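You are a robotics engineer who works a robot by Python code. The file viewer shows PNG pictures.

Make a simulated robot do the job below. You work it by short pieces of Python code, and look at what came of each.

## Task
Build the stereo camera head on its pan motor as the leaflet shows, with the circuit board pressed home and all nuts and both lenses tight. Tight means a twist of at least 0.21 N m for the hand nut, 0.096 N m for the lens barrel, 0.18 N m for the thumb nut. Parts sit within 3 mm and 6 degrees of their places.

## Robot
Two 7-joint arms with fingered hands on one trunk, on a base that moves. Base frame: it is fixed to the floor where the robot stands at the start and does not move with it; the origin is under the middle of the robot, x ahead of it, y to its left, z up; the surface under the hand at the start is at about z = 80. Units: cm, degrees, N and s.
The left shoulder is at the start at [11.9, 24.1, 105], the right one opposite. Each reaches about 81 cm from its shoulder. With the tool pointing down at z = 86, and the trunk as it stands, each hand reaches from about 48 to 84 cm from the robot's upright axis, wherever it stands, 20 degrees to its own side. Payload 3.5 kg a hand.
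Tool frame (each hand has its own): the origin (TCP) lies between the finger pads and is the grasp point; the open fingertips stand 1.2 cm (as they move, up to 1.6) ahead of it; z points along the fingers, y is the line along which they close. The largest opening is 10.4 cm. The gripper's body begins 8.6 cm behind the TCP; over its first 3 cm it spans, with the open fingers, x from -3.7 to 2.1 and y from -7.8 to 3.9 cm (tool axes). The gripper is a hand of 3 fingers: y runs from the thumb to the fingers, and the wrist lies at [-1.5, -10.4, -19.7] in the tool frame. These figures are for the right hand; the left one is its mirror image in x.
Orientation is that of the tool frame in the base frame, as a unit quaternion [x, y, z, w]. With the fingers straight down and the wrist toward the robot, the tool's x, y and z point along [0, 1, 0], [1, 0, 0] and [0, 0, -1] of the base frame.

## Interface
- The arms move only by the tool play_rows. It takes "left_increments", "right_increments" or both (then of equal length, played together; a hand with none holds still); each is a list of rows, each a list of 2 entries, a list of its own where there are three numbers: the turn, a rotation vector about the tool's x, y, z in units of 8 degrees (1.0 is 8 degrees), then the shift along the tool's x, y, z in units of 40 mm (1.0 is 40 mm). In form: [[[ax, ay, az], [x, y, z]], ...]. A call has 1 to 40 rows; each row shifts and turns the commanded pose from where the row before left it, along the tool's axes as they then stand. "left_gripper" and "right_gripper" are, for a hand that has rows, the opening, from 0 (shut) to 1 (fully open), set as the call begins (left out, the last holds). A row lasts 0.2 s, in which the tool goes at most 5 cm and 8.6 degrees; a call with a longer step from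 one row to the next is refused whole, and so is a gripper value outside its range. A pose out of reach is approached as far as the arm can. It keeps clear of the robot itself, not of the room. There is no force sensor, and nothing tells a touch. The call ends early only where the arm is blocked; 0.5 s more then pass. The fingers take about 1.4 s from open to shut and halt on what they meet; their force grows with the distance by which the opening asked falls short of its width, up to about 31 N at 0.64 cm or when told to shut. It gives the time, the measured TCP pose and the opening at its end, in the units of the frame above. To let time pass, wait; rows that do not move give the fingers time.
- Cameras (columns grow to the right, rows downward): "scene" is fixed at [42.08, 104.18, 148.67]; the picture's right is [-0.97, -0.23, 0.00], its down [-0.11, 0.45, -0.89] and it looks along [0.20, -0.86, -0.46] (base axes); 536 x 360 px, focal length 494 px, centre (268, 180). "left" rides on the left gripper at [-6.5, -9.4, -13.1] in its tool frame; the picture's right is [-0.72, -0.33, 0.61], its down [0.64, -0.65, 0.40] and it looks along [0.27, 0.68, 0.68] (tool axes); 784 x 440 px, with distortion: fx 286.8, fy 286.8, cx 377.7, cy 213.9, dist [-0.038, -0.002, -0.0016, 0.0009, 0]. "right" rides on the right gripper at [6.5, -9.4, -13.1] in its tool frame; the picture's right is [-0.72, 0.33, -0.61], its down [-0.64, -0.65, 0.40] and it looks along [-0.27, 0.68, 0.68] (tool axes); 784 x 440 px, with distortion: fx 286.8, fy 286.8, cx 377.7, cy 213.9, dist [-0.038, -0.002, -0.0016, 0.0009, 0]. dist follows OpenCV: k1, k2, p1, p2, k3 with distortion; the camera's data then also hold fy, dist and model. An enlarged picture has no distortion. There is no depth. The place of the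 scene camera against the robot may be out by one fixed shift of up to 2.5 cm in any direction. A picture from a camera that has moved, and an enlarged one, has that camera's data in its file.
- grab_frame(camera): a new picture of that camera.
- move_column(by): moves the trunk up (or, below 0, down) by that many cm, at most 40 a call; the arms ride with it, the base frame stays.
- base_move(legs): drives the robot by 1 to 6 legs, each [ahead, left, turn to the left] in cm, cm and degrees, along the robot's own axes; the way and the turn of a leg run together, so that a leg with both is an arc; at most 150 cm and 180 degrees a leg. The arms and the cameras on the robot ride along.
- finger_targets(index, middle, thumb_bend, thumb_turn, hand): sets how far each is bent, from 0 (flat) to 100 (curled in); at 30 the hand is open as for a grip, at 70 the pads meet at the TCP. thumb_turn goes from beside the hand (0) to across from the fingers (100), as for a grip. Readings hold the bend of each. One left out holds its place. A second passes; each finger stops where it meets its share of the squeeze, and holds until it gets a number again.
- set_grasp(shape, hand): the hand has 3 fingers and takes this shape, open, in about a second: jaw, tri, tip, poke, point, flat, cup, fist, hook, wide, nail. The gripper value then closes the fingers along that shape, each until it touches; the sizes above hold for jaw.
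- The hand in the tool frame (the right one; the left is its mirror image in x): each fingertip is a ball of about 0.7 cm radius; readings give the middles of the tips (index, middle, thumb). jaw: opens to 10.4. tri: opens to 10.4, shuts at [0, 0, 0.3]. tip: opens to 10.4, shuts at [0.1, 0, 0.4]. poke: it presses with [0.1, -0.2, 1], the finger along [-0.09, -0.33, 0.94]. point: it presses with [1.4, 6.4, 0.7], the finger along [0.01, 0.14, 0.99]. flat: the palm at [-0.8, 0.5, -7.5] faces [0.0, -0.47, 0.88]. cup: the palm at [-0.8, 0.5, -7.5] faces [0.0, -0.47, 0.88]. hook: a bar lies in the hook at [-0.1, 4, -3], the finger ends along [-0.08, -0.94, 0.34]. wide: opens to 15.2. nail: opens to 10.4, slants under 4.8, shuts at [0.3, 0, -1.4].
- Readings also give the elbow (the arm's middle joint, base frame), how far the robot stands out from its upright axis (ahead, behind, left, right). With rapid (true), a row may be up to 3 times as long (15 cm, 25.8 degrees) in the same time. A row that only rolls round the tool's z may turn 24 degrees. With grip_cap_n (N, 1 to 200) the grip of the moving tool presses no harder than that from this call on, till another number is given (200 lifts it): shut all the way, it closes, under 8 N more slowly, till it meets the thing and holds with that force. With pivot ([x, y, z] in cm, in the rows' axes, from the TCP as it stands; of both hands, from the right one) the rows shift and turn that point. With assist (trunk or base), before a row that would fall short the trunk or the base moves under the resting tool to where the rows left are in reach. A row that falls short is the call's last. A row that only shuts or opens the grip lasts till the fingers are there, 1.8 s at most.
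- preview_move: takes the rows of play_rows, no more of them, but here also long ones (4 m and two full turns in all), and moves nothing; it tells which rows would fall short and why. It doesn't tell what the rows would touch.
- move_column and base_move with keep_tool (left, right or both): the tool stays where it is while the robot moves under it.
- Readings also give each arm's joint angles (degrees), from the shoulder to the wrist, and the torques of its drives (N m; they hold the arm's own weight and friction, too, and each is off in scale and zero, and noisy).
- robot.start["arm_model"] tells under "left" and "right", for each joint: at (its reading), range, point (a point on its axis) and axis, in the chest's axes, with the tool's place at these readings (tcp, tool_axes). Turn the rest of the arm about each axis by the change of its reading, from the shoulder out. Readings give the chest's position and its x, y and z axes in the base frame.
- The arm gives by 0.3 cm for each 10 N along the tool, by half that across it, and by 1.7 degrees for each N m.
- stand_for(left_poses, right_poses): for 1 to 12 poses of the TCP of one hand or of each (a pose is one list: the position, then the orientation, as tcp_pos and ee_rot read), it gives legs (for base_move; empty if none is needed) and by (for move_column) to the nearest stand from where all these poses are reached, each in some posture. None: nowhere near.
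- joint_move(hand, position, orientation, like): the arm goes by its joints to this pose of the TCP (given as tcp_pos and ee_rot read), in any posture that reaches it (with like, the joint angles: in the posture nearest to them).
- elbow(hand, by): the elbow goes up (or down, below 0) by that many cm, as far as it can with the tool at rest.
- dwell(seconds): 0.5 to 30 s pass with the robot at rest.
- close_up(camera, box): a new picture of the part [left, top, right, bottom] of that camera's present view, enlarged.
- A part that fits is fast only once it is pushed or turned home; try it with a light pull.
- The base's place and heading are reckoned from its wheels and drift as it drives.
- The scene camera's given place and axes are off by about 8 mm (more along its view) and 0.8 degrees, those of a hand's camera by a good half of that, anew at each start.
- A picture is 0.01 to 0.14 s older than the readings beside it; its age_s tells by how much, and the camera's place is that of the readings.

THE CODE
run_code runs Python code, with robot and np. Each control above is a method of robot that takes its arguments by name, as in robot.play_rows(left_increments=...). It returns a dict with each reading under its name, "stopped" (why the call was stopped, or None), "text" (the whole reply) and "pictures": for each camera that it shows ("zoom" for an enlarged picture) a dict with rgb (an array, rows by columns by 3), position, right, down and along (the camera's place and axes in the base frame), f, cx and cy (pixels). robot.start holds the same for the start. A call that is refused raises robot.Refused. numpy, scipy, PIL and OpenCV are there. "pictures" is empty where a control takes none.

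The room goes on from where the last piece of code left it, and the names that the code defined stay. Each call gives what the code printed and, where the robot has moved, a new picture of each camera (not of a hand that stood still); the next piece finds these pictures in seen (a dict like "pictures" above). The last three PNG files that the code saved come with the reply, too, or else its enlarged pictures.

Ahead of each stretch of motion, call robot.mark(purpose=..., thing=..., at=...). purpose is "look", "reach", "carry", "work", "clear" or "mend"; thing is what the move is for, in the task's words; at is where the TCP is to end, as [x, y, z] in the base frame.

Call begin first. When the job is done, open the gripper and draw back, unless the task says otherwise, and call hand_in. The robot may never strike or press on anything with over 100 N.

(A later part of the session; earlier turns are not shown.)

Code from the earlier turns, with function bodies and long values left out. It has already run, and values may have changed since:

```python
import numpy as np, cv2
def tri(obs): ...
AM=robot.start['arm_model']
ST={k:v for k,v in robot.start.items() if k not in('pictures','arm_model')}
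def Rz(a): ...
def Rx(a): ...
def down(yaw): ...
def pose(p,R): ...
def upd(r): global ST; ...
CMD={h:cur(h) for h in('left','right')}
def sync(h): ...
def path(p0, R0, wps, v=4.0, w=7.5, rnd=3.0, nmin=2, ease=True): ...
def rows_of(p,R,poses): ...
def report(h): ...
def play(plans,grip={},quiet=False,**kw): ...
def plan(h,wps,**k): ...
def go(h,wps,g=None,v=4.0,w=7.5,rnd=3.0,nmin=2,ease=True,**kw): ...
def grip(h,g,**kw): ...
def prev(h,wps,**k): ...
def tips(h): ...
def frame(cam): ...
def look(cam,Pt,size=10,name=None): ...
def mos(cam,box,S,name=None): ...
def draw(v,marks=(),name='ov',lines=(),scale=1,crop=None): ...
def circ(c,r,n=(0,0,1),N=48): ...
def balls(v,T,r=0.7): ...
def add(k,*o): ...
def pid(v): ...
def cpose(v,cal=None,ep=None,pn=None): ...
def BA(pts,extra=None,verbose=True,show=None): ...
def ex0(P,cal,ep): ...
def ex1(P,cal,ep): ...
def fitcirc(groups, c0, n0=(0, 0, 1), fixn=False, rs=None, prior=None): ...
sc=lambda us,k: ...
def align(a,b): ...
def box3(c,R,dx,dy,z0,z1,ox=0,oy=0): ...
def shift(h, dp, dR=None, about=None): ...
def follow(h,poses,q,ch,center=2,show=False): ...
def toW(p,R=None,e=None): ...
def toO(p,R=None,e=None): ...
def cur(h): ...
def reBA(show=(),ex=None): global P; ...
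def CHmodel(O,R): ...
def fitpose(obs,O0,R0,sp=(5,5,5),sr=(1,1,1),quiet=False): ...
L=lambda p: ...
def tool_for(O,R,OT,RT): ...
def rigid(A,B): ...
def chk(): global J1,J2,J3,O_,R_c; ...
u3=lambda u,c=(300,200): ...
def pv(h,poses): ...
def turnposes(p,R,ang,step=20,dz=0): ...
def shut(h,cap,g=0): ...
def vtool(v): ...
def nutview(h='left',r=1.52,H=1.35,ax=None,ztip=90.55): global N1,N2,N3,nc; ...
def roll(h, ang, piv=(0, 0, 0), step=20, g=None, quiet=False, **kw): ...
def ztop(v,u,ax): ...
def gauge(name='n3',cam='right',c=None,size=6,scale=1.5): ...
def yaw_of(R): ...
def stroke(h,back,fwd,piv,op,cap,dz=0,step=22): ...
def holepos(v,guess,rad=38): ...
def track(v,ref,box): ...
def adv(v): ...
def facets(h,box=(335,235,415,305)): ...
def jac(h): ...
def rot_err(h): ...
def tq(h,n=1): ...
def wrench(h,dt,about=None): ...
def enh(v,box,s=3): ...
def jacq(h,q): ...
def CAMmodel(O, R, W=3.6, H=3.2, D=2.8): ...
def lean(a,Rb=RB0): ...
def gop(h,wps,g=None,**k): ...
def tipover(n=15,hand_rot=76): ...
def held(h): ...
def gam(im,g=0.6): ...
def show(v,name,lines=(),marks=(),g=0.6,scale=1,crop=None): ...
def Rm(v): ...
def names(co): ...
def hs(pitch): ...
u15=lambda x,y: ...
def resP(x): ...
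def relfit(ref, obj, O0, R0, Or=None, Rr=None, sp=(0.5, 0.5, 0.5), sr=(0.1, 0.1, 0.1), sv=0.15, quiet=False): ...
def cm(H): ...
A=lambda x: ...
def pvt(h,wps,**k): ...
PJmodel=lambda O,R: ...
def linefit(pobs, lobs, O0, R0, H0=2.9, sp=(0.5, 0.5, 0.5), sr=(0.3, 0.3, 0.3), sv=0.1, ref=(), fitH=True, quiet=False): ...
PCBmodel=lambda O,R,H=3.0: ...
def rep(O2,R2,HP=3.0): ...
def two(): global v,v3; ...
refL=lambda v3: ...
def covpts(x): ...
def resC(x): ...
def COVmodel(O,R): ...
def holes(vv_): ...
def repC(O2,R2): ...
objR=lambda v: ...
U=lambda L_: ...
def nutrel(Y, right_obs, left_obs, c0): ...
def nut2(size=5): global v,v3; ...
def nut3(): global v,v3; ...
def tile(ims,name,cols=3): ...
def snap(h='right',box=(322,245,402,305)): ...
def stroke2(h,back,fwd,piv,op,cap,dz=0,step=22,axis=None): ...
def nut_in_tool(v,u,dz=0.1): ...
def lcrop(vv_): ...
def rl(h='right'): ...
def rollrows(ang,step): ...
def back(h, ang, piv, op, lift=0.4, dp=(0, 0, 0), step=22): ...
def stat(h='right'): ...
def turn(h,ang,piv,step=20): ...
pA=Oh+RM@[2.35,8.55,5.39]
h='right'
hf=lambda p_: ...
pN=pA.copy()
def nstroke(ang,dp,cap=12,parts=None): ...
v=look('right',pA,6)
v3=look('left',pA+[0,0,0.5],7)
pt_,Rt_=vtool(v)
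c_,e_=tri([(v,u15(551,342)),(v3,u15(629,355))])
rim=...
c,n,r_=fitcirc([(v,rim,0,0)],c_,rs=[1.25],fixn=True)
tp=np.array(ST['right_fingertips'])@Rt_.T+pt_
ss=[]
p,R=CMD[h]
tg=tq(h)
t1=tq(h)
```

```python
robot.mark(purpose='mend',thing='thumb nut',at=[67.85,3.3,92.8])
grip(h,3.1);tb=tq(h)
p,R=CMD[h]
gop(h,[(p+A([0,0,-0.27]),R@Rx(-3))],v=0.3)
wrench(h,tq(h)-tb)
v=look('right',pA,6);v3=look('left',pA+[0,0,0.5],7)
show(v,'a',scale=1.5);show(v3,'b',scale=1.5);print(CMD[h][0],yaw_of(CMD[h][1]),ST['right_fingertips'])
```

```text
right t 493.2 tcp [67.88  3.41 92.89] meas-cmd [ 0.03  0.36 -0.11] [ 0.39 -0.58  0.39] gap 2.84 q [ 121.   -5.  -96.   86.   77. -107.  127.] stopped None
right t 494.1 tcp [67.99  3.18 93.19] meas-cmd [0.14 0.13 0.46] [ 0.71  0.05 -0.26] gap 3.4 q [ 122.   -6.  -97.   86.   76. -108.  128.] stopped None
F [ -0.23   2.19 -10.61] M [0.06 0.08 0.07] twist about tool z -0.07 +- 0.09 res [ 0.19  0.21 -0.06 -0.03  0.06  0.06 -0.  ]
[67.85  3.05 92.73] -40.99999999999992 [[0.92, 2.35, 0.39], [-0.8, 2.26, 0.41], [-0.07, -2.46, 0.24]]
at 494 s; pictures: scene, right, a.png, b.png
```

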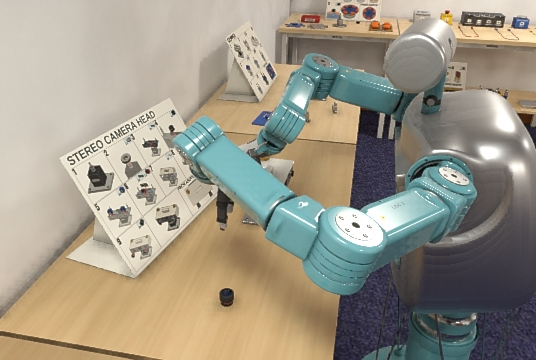

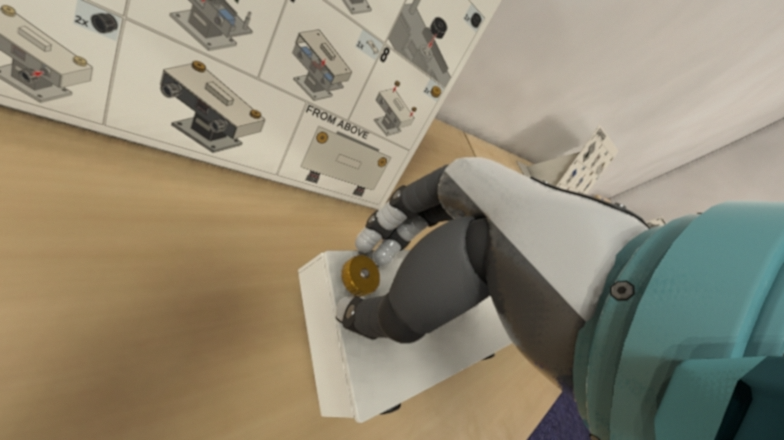

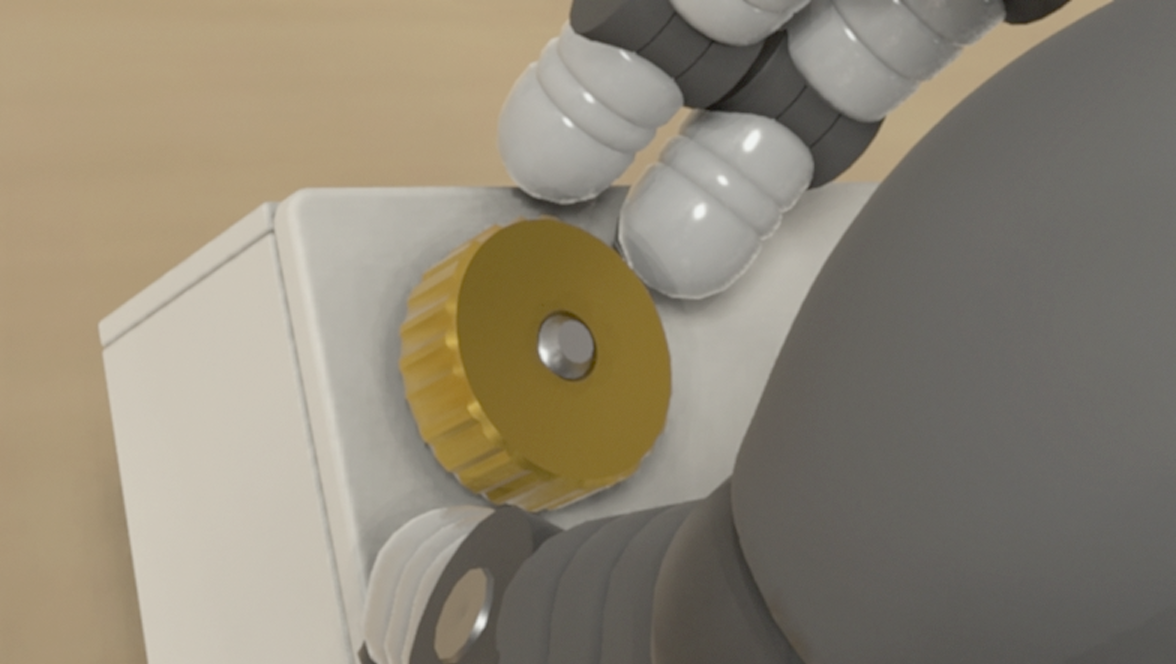

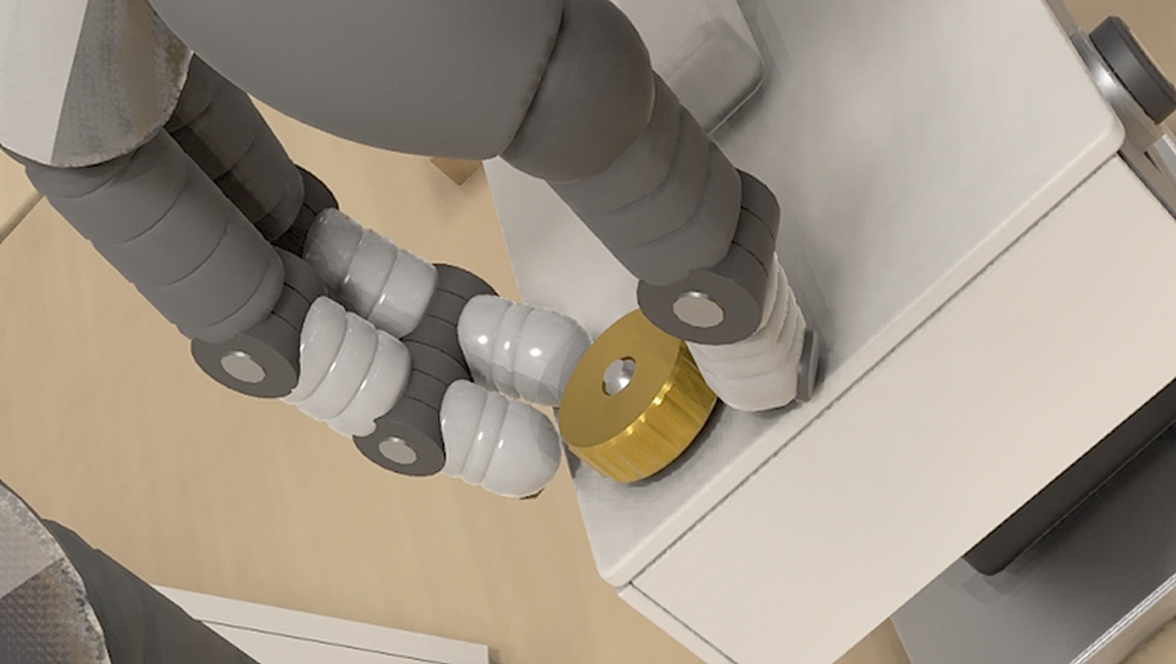

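```python
nt=nut_in_tool(v,u15(567,346),0.15);print(nt)
robot.mark(purpose='work',thing='thumb nut',at=[67.9,3.25,93.05])
p,R=CMD[h]
gop(h,[(p+R@A([nt[0]+0.0,nt[1]-0.1,0])*0.7+A([0,0,0.18]),R)],v=0.3)
wrench(h,tq(h)-tb);tb2=tq(h)
ss=[snap()]
grip(h,0,grip_cap_n=20,quiet=True)
if ST[h+'_finger_gap']>2.3: grip(h,0,grip_cap_n=20,quiet=True)
stat(h);ss.append(snap());tg=tq(h);wrench(h,tg-tb,about=cur(h)[0])
turn(h,12,(0,0.1,0),8);ss.append(snap());t1=tq(h)
wrench(h,t1-tb,about=cur(h)[0])
tile(ss,'s',3)
```

```text
[-0.02  0.1   0.15]
right t 495.0 tcp [67.98  3.13 93.15] meas-cmd [0.14 0.09 0.24] [ 0.71  0.05 -0.26] gap 3.14 q [ 122.   -6.  -97.   86.   77. -108.  128.] stopped None
F [ 0.01  2.83 -7.38] M [-0.04 -0.08 -0.04] twist about tool z 0.04 +- 0.09 res [ 0.2  -0.17 -0.23  0.08 -0.01  0.    0.  ]
t 496.4 gap 1.92 [[0.95, 1.76, 0.39], [-0.84, 1.6, 0.3], [0.01, -1.56, 0.29]] lag 0.03 [ 0.24 -0.14 -0.15] tq [-0.77 -0.59 -0.43  0.13]
F [ 1.67  0.64 -6.09] M [-0.02 -0.09  0.02] twist about tool z -0.02 +- 0.09 res [ 0.2  -0.09 -0.21  0.16 -0.02  0.01  0.01]
t 497.3 gap 1.78 [[0.84, 1.76, 0.4], [-0.76, 1.64, 0.3], [-0.27, -1.49, 0.26]] lag -0.17 [ 0.15 -0.2  -0.18] tq [-0.62 -0.32 -0.43  0.12]
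F [ 1.23 -1.03 -6.94] M [ 0.13 -0.    0.01] twist about tool z -0.01 +- 0.09 res [ 0.2   0.5  -0.01  0.33  0.04  0.08  0.01]
at 497 s; pictures: scene, right, s.png
```

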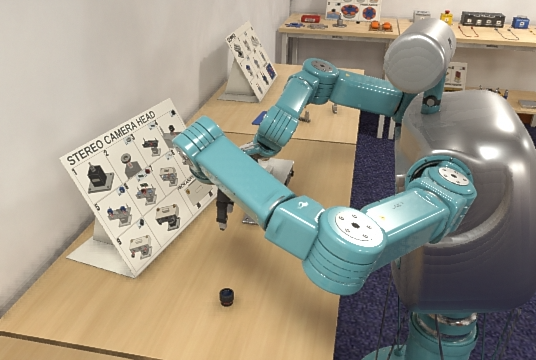

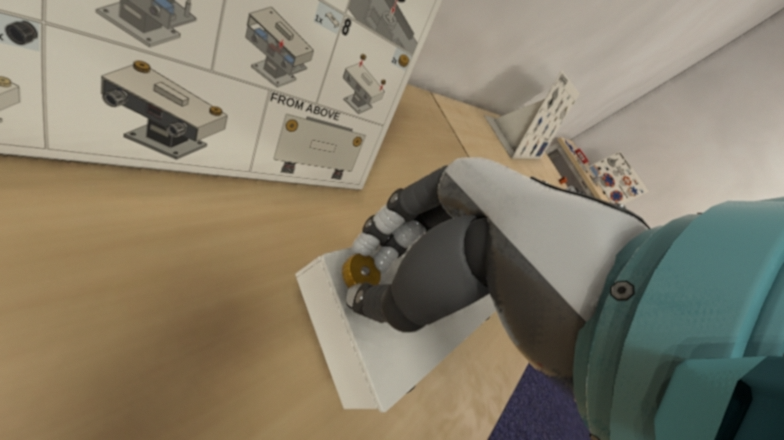

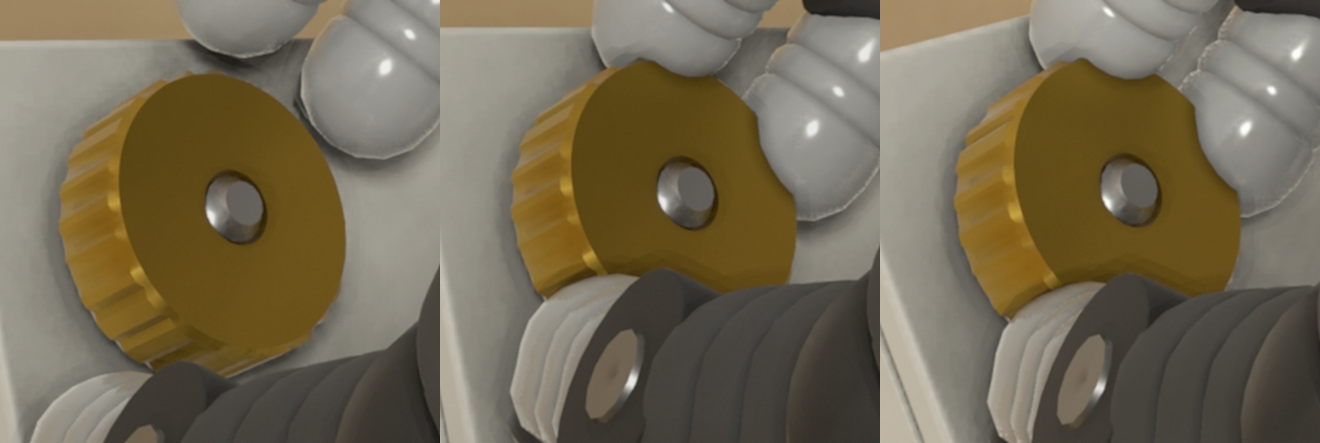

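```python
turn(h,12,(0,0.1,0),8);ss.append(snap());t2=tq(h)
wrench(h,t2-tb,about=cur(h)[0]);print(t2-tb,t1-tb,tg-tb)
Jm,RR=jac(h);print(Jm.round(2))
tile(ss[1:],'s',3)
```

```text
t 498.3 gap 1.45 [[0.93, 1.58, 0.46], [-0.89, 1.0, 0.22], [-0.43, -0.69, 0.08]] lag -0.12 [-0.05 -0.4  -0.15] tq [-1.67 -1.34  0.25  0.23]
F [ 5.53  2.11 -2.87] M [0.12 0.08 0.07] twist about tool z -0.07 +- 0.09 res [ 0.55  0.38 -0.3   0.13  0.13  0.12  0.  ]
[ 0.09  0.86 -0.69 -0.59 -0.62  1.2   0.12] [-2.46  0.71 -1.59  0.46  0.4   0.52  0.01] [-1.97 -0.39 -1.58  0.31  0.13  0.52  0.02]
[[ 0.14 -0.    0.41 -0.   -1.    0.  ]
 [ 0.27 -0.36  0.07  0.26 -0.   -0.97]
 [-0.1   0.24  0.16  0.94  0.23  0.25]
 [-0.2   0.06 -0.07 -0.29  0.14  0.95]
 [-0.2   0.02 -0.08  0.13  0.99 -0.11]
 [ 0.05  0.2  -0.08  0.91 -0.08  0.4 ]
 [ 0.04  0.    0.01  0.29 -0.57 -0.77]]
at 498 s; pictures: scene, right, s.png
```

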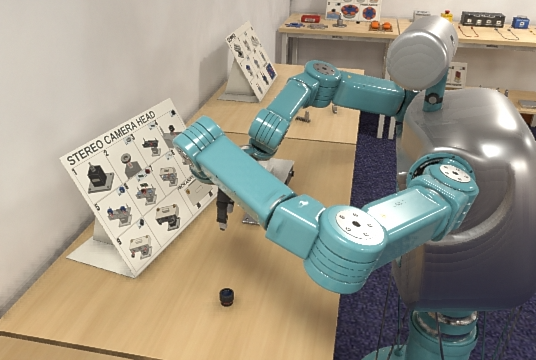

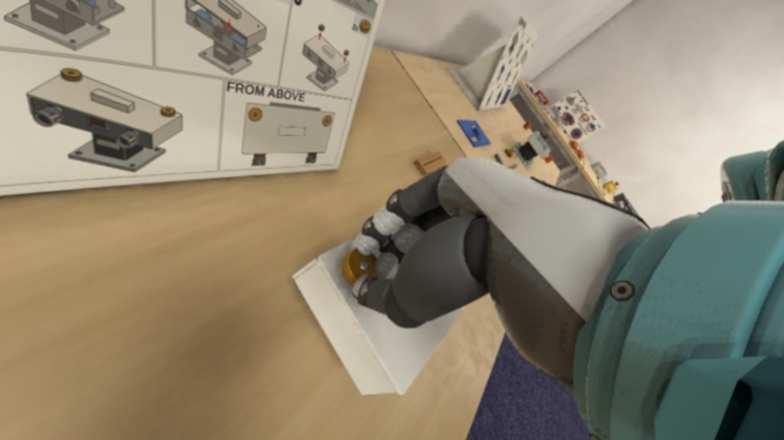

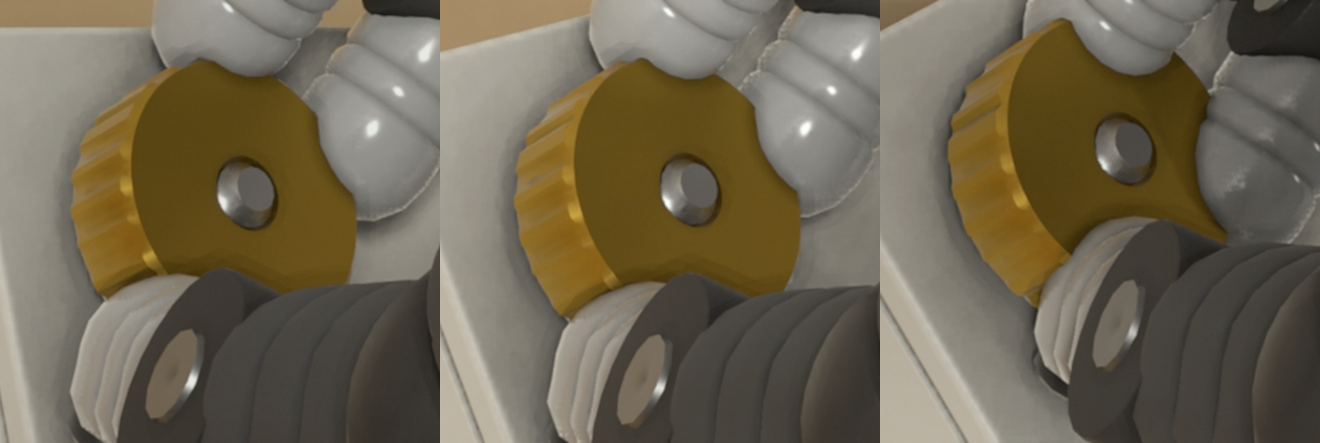

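```python
grip(h,3.1);wrench(h,t2-tq(h),about=cur(h)[0])
p,R=CMD[h];print(p,yaw_of(R))
for tl in (-6,-8):
  for y0,y1 in ((-72,-88),(-78,-95)):
    print(tl,y0,pvt(h,[(A([p[0],p[1],93.0]),down(y0)@Rx(tl)),(A([p[0],p[1],93.0]),down(y1)@Rx(tl))]))
v=look('right',pA,6);v3=look('left',pA+[0,0,0.5],7)
show(v,'a',scale=1.5);show(v3,'b',scale=1.5)
```

```text
right t 499.9 tcp [67.88  3.29 92.91] meas-cmd [ 0.    0.23 -0.  ] [ 0.17 -0.24  0.16] gap 3.28 q [ 120.  -13.  -98.   71.   83. -116.  143.] stopped None
F [ 5.26 -1.68  1.14] M [0.13 0.05 0.14] twist about tool z -0.13 +- 0.09 res [-0.21  0.55  0.4   0.23 -0.01  0.02  0.  ]
[67.88  3.07 92.91] -65.02920996853447
-6 -72 (5, 'right hand would fall short: row 4 (row 4: joint 2, 6 at its end (1 is at the shoulder); short by 0.2 cm and 3.0 degrees; no clear posture reaches the')
-6 -78 (6, 'right hand would fall short: row 4, 5 (row 4: joint 2, 6 at its end (1 is at the shoulder); short by 0.1 cm and 5.0 degrees; no clear posture reaches ')
-8 -72 (5, 'right hand would fall short: row 4 (row 4: joint 2, 6 at its end (1 is at the shoulder); short by 0.1 cm and 5.0 degrees; no clear posture reaches the')
-8 -78 (6, 'right hand would fall short: row 4, 5 (row 4: joint 2, 6 at its end (1 is at the shoulder); short by 0.1 cm and 6.0 degrees; no clear posture reaches ')
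at 500 s; pictures: scene, right, a.png, b.png
```

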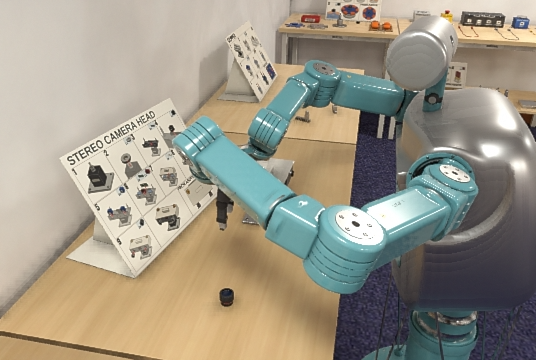

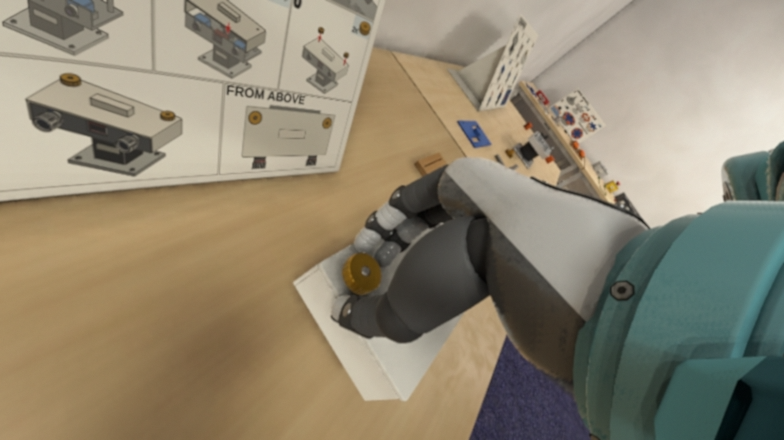

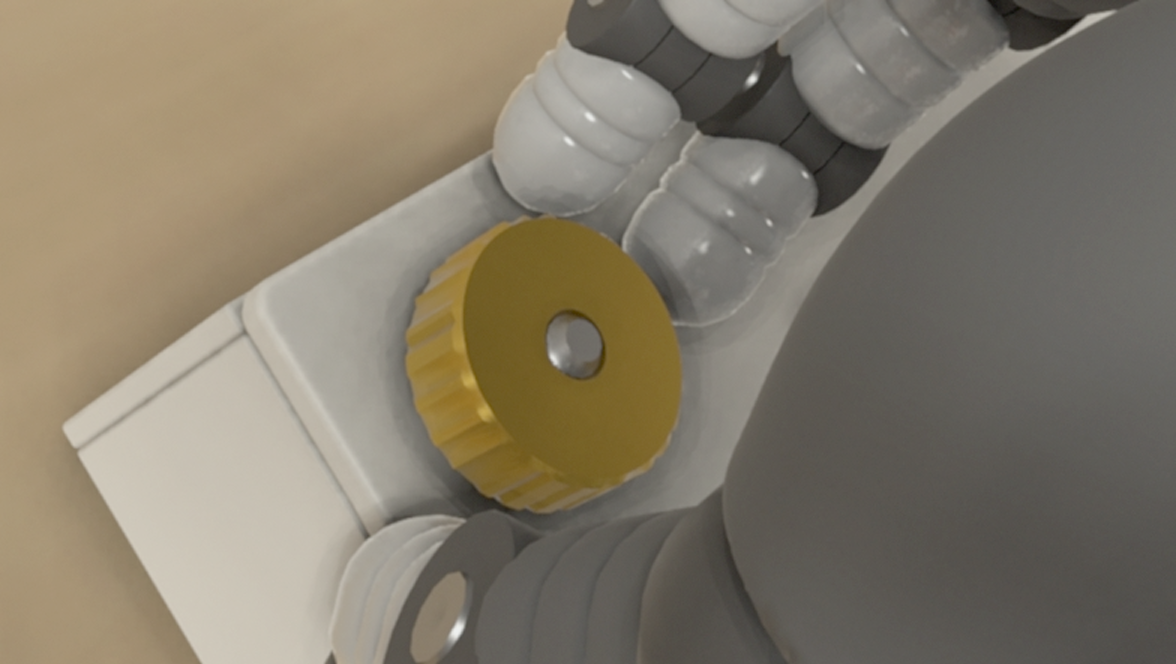

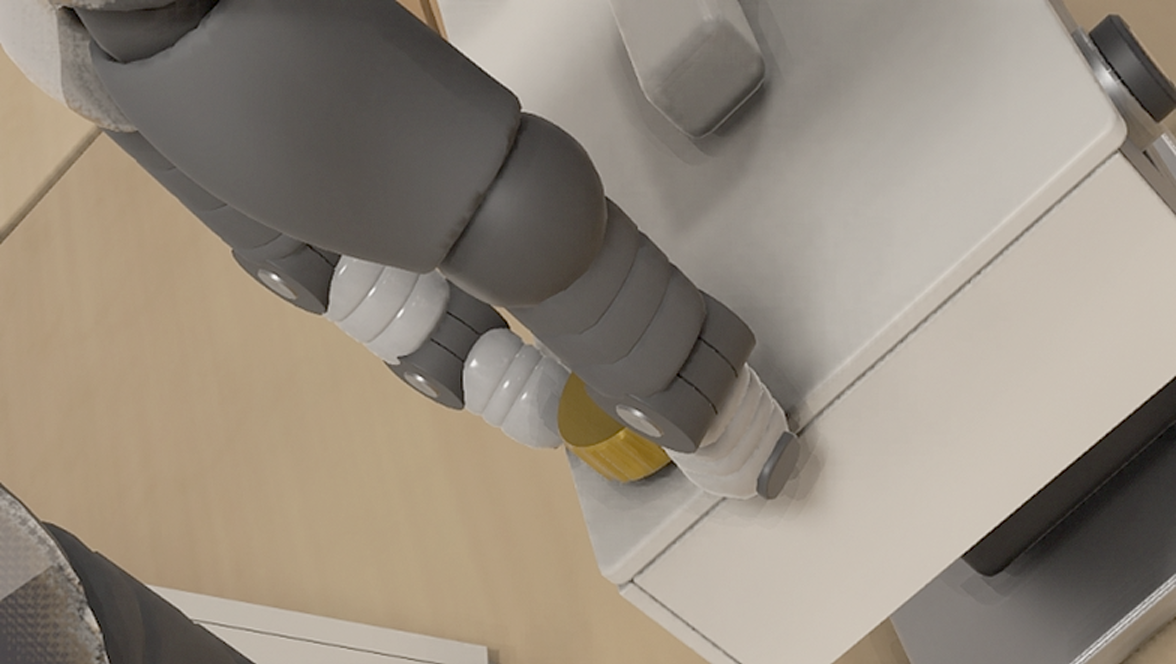

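```python
for tl in (-6,-8):
  for y0,y1 in ((-60,-72),(-60,-76),(-60,-80)):
    print(tl,y1,pvt(h,[(A([p[0],p[1],93.0]),down(y0)@Rx(tl)),(A([p[0],p[1],93.0]),down(y1)@Rx(tl))]))
print(nut_in_tool(v,u15(575,345),0.0),nut_in_tool(v,u15(575,345),0.15))
print(AM['right']['range'],ST['right_joint angles'])
print({k:ST[k] for k in ST if 'right' in k and 'torq' not in k})
```

```text
-6 -72 (4, 'every row is in reach')
-6 -76 (4, 'every row is in reach')
-6 -80 (6, 'every row is in reach')
-8 -72 (4, 'every row is in reach')
-8 -76 (5, 'every row is in reach')
-8 -80 (6, 'every row is in reach')
[ 0.06  0.18 -0.  ] [-0.02  0.28  0.15]
[[-66.0, 170.0], [-23.0, 147.0], [-147.0, 147.0], [2.0, 144.0], [-164.0, 164.0], [-115.0, 115.0], [-172.0, 172.0]] [119.6, -13.3, -98.3, 70.9, 83.4, -116.1, 143.0]
{'right_tcp_pos': [67.82, 3.42, 92.91], 'right_ee_rot': [0.975, 0.218, 0.018, 0.02], 'right_finger_gap': 3.28, 'right_shape': 'tri', 'right_bend': [58.0, 59.0, 56.0, 100.0], 'right_fingertips': [[0.97, 2.24, 0.35], [-0.88, 2.21, 0.34], [0.18, -2.52, 0.26]], 'right_joint angles': [119.6, -13.3, -98.3, 70.9, 83.4, -116.1, 143.0], 'right_elbow': [54.97, -14.29, 114.02], "right joints allow a turn about the tool's z of": [30.0, -230.0], 'stopped in row 12 (right hand)': 'the arm was blocked; the commanded pose is now the measured one'}
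at 500 s; pictures: scene
```

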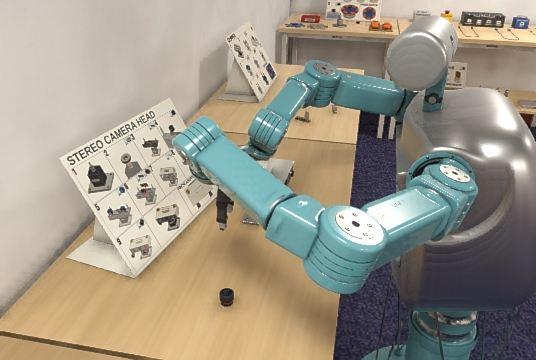

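```python
p,R=CMD[h]
pn=p+R@A([0.0,0.2,0.1]);pn[2]=92.88
Rg=down(-60)@Rx(-6.5)
pg=pn-Rg@A([0.0,0.1,0]);pg[2]=92.88
gop(h,[(pg,Rg)],v=0.3)
tb=tq(h);ss=[snap()]
grip(h,0,grip_cap_n=25,quiet=True)
if ST[h+'_finger_gap']>2.3: grip(h,0,grip_cap_n=25,quiet=True)
stat(h);ss.append(snap());tg=tq(h);wrench(h,tg-tb,about=cur(h)[0])
tile(ss,'s',3)
```

```text
right t 500.8 tcp [68.04  3.28 92.88] meas-cmd [0.13 0.31 0.  ] [ 0.43  0.07 -0.1 ] gap 3.14 q [ 120.  -15. -101.   71.   82. -115.  139.] stopped None
t 503.1 gap 1.46 [[0.79, 1.58, 0.36], [-0.96, 1.67, 0.38], [0.1, -1.27, 0.31]] lag -0.22 [ 0.28 -0.48 -0.44] tq [-0.44  0.03 -0.79  0.09]
F [ 1.23 -2.3  -6.57] M [-0.16 -0.15 -0.07] twist about tool z 0.07 +- 0.09 res [ 0.26 -0.61 -0.51 -0.05 -0.02 -0.03  0.  ]
at 503 s; pictures: scene, right, s.png
```

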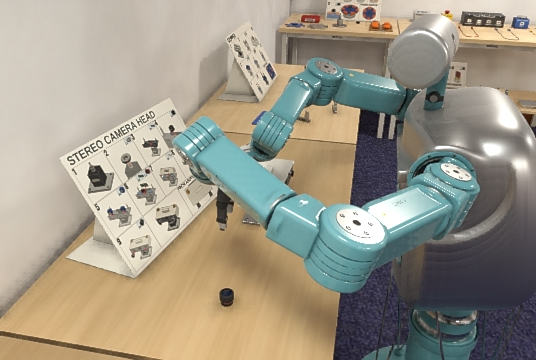

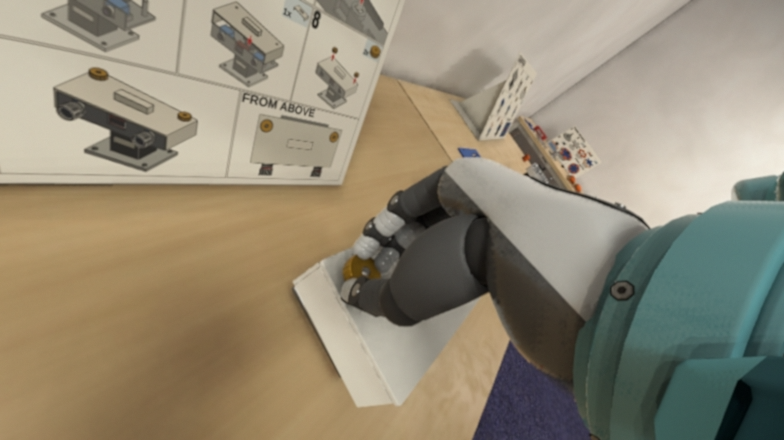

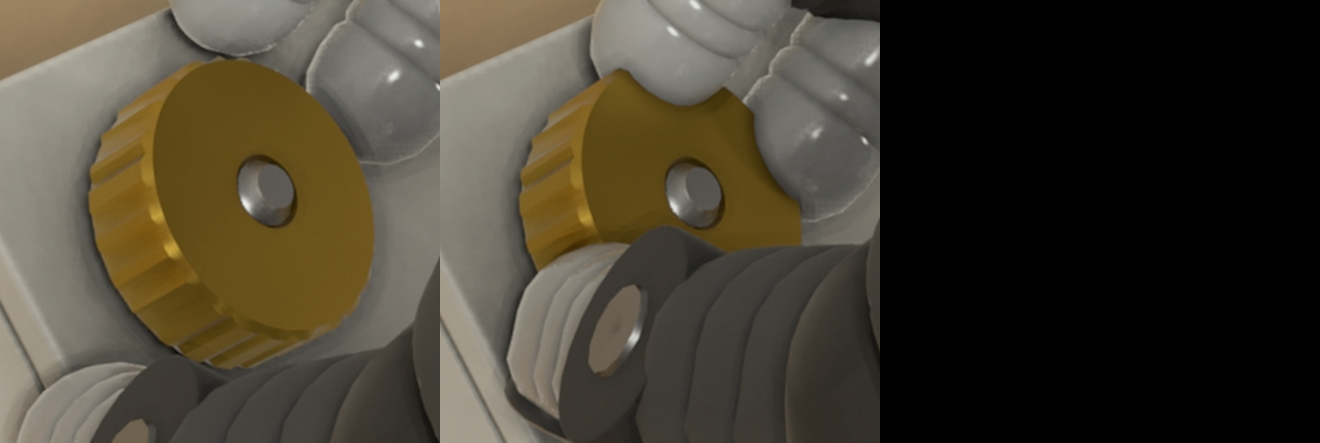

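```python
v=look('right',pA,6);v3=look('left',pA+[0,0,0.5],7)
pt_,Rt_=vtool(v);tp=np.array(ST['right_fingertips'])@Rt_.T+pt_
print(pt_,cur(h)[0],tp)
show(v,'a',scale=1.5,marks=list(tp),lines=[circ(t_,.7,v['along']) for t_ in tp]);show(v3,'b',scale=1.5,marks=list(tp),lines=[circ(t_,.7,v3['along']) for t_ in tp])
```

```text
[67.92  3.39 93.21] [67.89  3.56 93.26] [[69.41  2.39 93.03]
 [67.94  1.43 93.  ]
 [67.39  4.5  92.77]]
at 503 s; pictures: a.png, b.png
```

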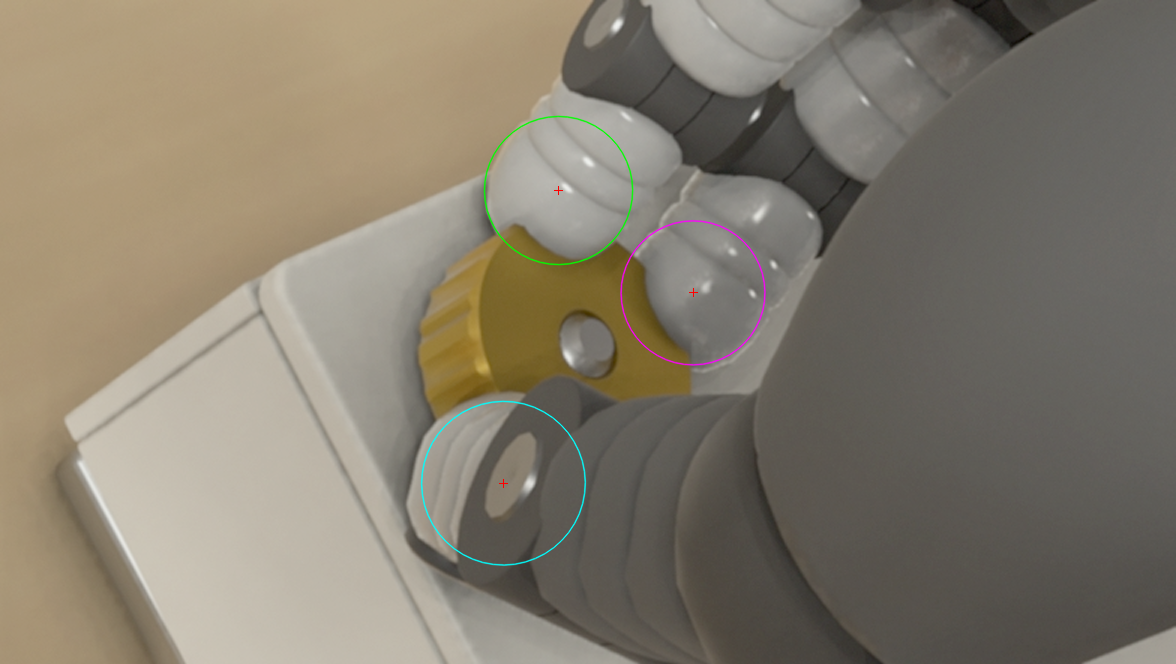

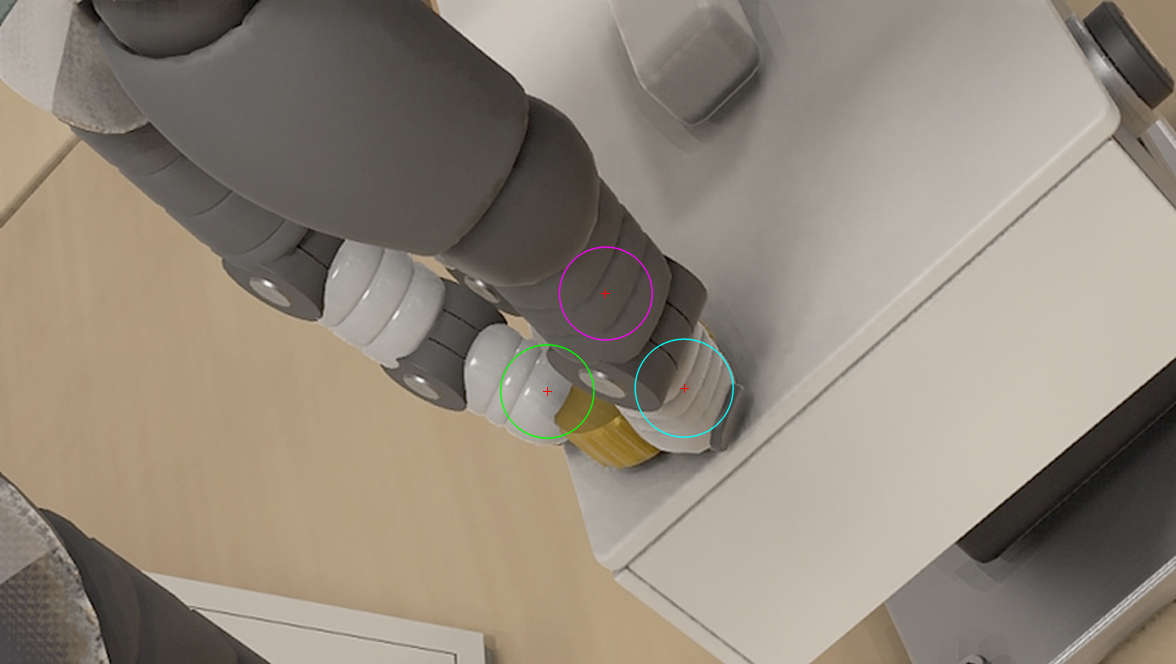

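```python
print({k:ST[k] for k in ST if 'left' in k})
print(CMD['left'])
pNw=A([67.98,3.15,92.45])
def side(az,inc,h='left'):
    # tool z points along azimuth az, inc below the horizontal; index on top
    z=A([np.cos(np.radians(az))*np.cos(np.radians(inc)),np.sin(np.radians(az))*np.cos(np.radians(inc)),-np.sin(np.radians(inc))])
    y=A([-np.sin(np.radians(az)),np.cos(np.radians(az)),0])*(1 if h=='left' else -1)
    return np.c_[np.cross(y,z),y,z]
for az in (-60,-75,-90):
  for inc in (15,25):
    R_=side(az,inc);print(az,inc,R_[:,0].round(2),pvt('left',[(pNw-6*R_[:,2],R_),(pNw,R_),(pNw,side(az-25,inc))]))
```

```text
{'left_tcp_pos': [66.1, 27.25, 98.99], 'left_ee_rot': [0.999, 0.045, 0.001, 0.0], 'left_finger_gap': 4.29, 'left_shape': 'tip', 'left_bend': [53.0, 93.0, 53.0, 100.0], 'left_fingertips': [[-0.01, 2.9, 0.45], [0.89, -0.48, -4.71], [-0.02, -2.99, 0.31]], 'left_joint angles': [118.0, 63.2, -87.0, 94.4, 126.2, -81.0, -51.1], 'left_joint torques': [9.92, -1.3, 6.3, -0.36, 0.36, 0.32, 0.0], 'left_elbow': [42.31, 49.86, 111.32], 'trunk travel left (down, up)': [-17.1, 58.3], "left joints allow a turn about the tool's z of": [120.0, -220.0], 'left hand out of reach, approached as far as the arm can': 'row 5 (row 5: the arm is stretched; short by 0.9 cm and 2.0 degrees)'}
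(array([66., 27., 99.]), array([[ 1.  ,  0.09, -0.  ],
       [ 0.09, -1.  , -0.  ],
       [-0.  ,  0.  , -1.  ]]))
-60 15 [-0.13  0.22 -0.97] (24, 'left hand would fall short: row 17, 18 (row 17: joint 4 at its end (1 is at the shoulder); short by 0.8 cm and 5.0 degrees; another posture of the arm')
-60 25 [-0.21  0.37 -0.91] (24, 'left hand would fall short: row 16, 17, 18 (row 16: joint 4 at its end (1 is at the shoulder); short by 0.6 cm and 4.0 degrees; another posture of the')
-75 15 [-0.07  0.25 -0.97] (23, 'every row is in reach')
-75 25 [-0.11  0.41 -0.91] (22, 'every row is in reach')
-90 15 [-0.    0.26 -0.97] (21, 'every row is in reach')
-90 25 [-0.    0.42 -0.91] (21, 'every row is in reach')
at 503 s; pictures: scene
```

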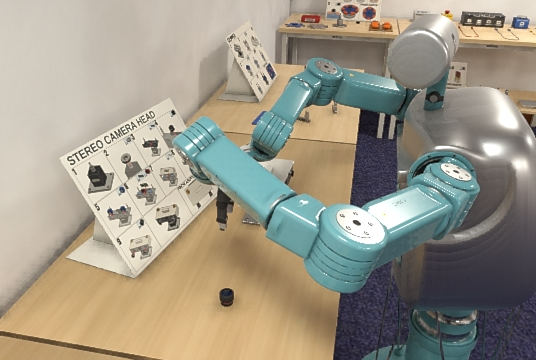

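```python
robot.mark(purpose='reach',thing='thumb nut',at=[67.2,6.3,93.8])
grip('right',3.2,quiet=True)
p,R=CMD['right']
pr=plan('right',[(p+A([0,0,3.5]),down(-55)),(A([67,-5,101]),down(10)),(A([66,-14,101]),down(75))],w=8)
Rs=side(-78,18)
pl=plan('left',[(pNw-9*Rs[:,2]+[0,0,1.5],Rs),(pNw-3.6*Rs[:,2]+[0,0,.3],Rs)],v=2.5,w=5)
print(len(pr),len(pl));pv('right',pr);pv('left',pl)
```

```text
19 27
every row is in reach
every row is in reach
at 505 s; pictures: scene, right
```

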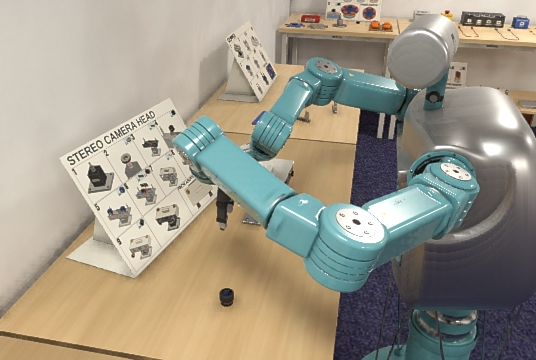

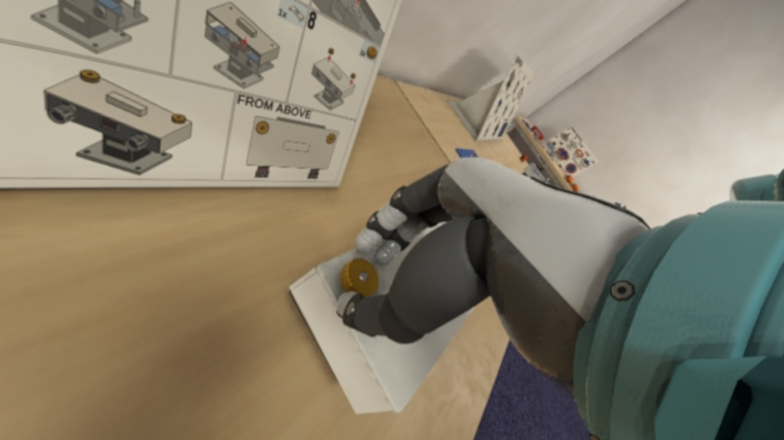

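```python
play({'right':pr,'left':pl},{'left':4.2})
v=look('right',pNw,8);v3=look('left',pNw,7)
show(v,'a',scale=1.5,marks=[pNw+[0,0,.45]]);show(v3,'b',scale=1.5,marks=[pNw+[0,0,.45]])
```

```text
right t 510.6 tcp [ 66.09 -13.99 100.76] meas-cmd [ 0.09  0.01 -0.24] [ 0.34 -0.05  0.13] gap 3.27 q [114.  49. -76. 104. 112. -73. -17.] stopped None
left t 510.6 tcp [67.53  6.67 93.99] meas-cmd [0.26 0.17 0.13] [ 0.06 -0.26 -0.13] gap 4.21 q [ 73.  61. -74. 135.   9. -36. 144.] stopped None
at 511 s; pictures: scene, right, left, a.png, b.png
```

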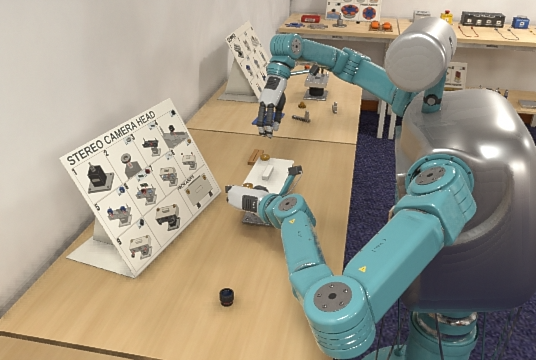

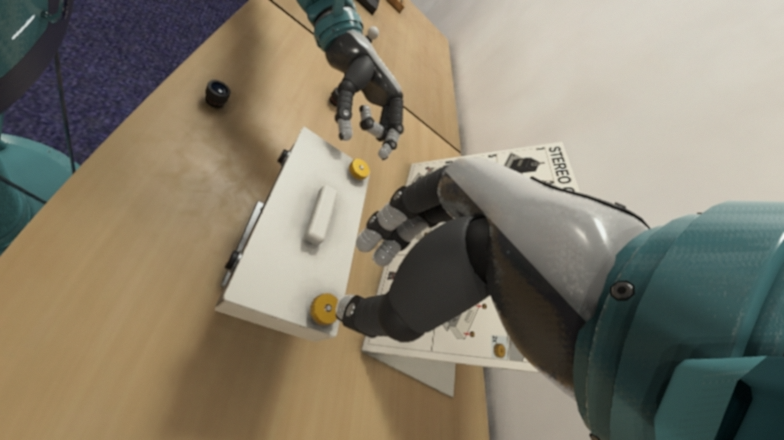

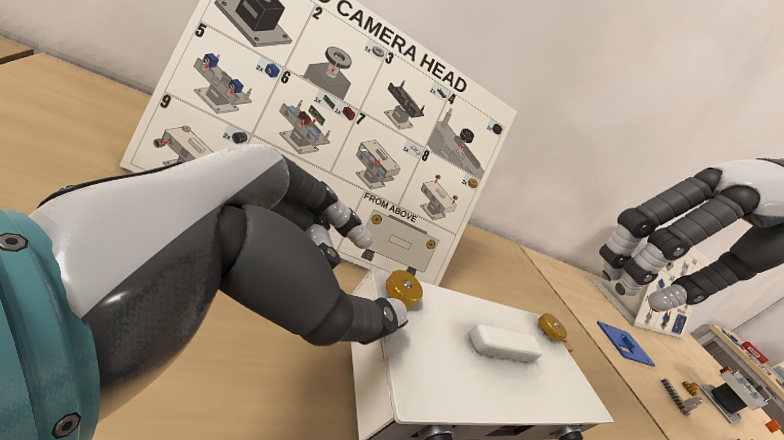

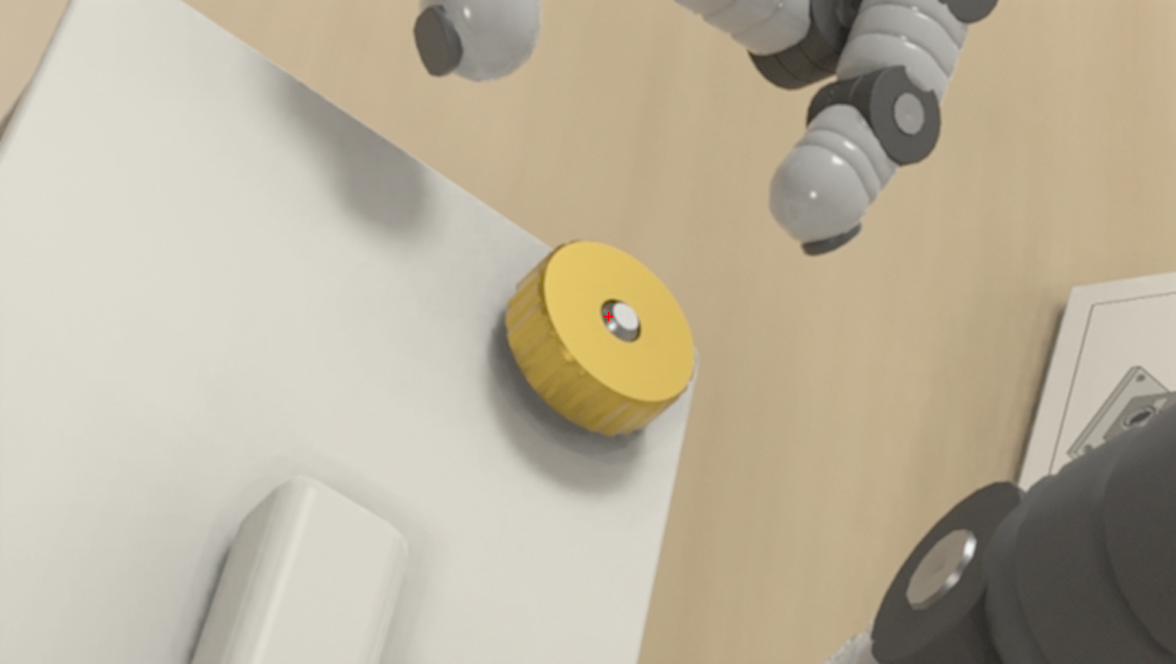

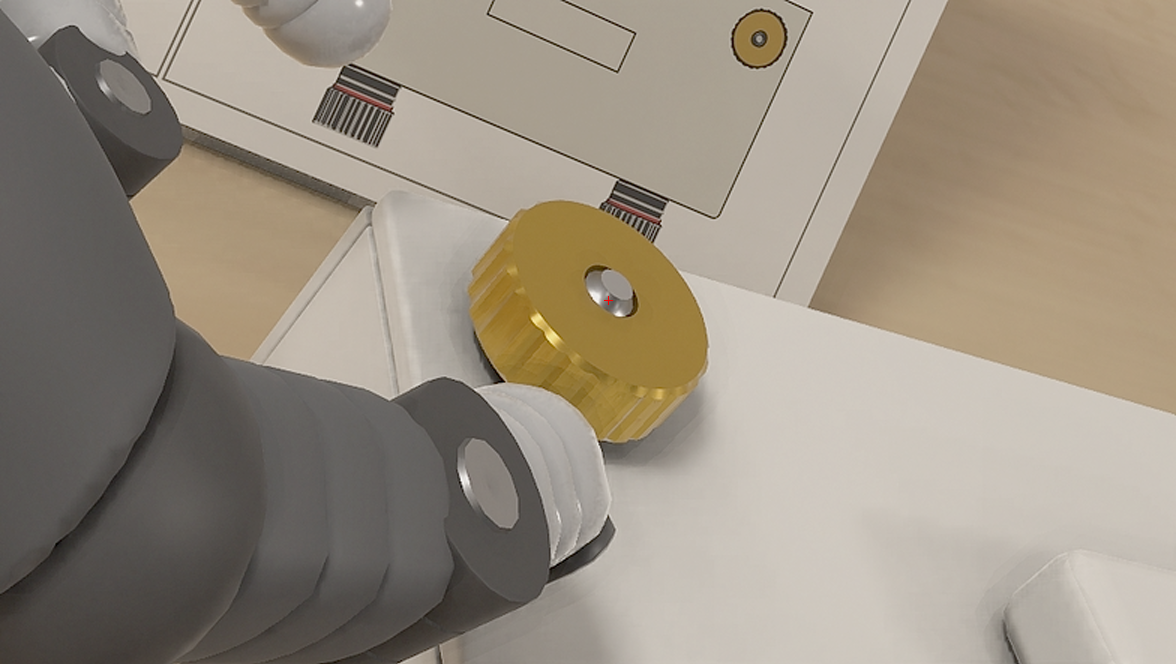

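```python
h='left'
c_,e_=tri([(v,u15(621,320)),(v3,u15(611,291))]);pt_,Rt_=vtool(v3)
print('nut top',c_,e_,'tool',pt_,cur(h)[0],CMD[h][0],Rt_.T@(c_-pt_))
tp=np.array(ST['left_fingertips'])@Rt_.T+pt_;print(ST['left_fingertips'],tp)
show(v,'a',scale=1.5,marks=list(tp),lines=[circ(t_,.7,v['along']) for t_ in tp])
rim=U([(512,255),(520,215),(556,201),(600,210),(645,238),(685,280),(706,330),(703,370),(665,388),(620,380),(575,352),(535,308)])
c,n,r_=fitcirc([(v3,rim,0,0)],c_,rs=[1.23],fixn=True)
print(Rt_.T@(c-pt_))
```

```text
nut top [68.11  3.11 92.97] [0.03195231351760858, 0.03195231351759651] tool [67.49  6.56 93.94] [67.53  6.67 93.99] [67.27  6.5  93.86] [-0.16 -0.1   3.63]
[[-0.03, 2.74, 0.37], [0.89, -0.48, -4.71], [0.02, -2.91, 0.28]] [[70.24  6.76 93.86]
 [66.04 11.11 94.55]
 [64.69  5.71 93.82]]
c [68.04  3.15 92.99] n [0. 0. 1.] tilt 0.0 r [1.23] rms 0.008
[-0.17 -0.16  3.57]
at 511 s; pictures: a.png
```

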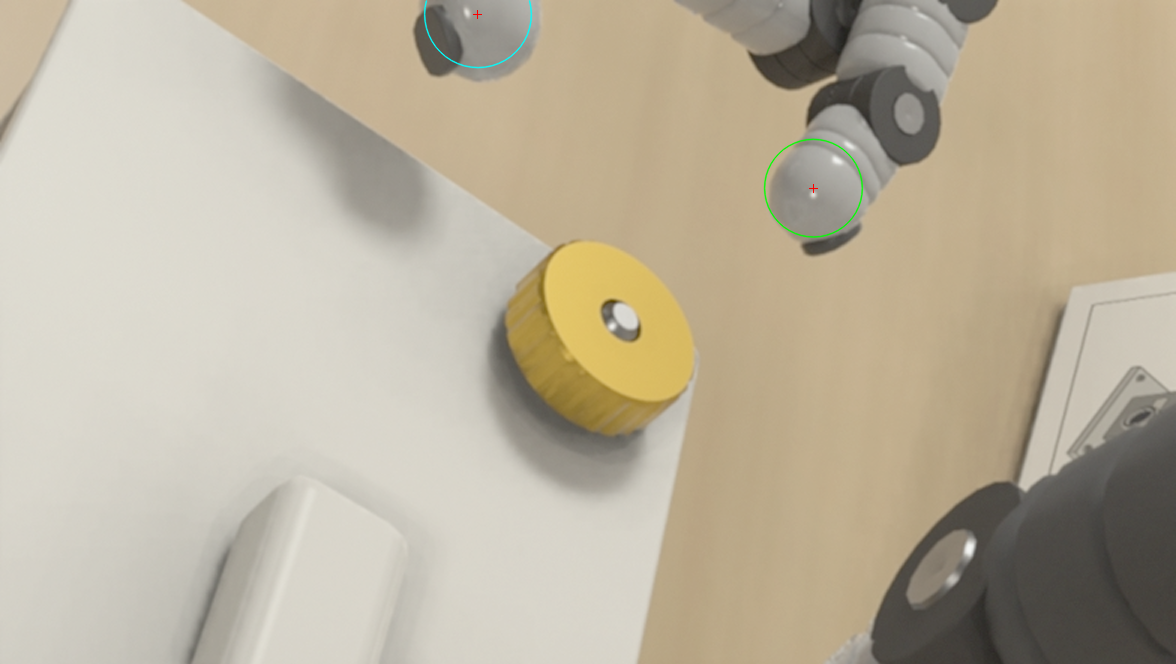

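```python
p,R=CMD[h]
cN=p+R@A([-0.165,-0.13,3.6])   # nut top centre in the frame of the commands
fw=R[:,2]*[1,1,0];fw/=np.linalg.norm(fw)
pg=cN+A([0,0,-0.38])+0.05*fw-R@A([0,-0.05,0.38]);print(cN,pg)
robot.mark(purpose='reach',thing='thumb nut',at=pg.round(1).tolist())
tb0=tq(h)
gop(h,[(pg,R)],g=3.4,v=1.0)
tb=tq(h);wrench(h,tb-tb0)
v=look('right',pNw,8);v3=look('left',pNw,7)
pt_,Rt_=vtool(v3);tp=np.array(ST['left_fingertips'])@Rt_.T+pt_
show(v,'a',scale=1.5);show(v3,'b',scale=1.5)
```

```text
[67.86  3.07 92.91] [67.85  3.39 92.64]
left t 511.9 tcp [68.08  3.55 92.67] meas-cmd [0.24 0.16 0.03] [ 0.06 -0.26 -0.13] gap 3.63 q [ 71.  53. -74. 132.   6. -40. 144.] stopped None
F [-0.78  0.4   0.17] M [-0.02 -0.04  0.11] twist about tool z -0.00 +- 0.09 res [-0.36 -0.21  0.05  0.15 -0.13 -0.1   0.01]
at 512 s; pictures: scene, left, a.png, b.png
```

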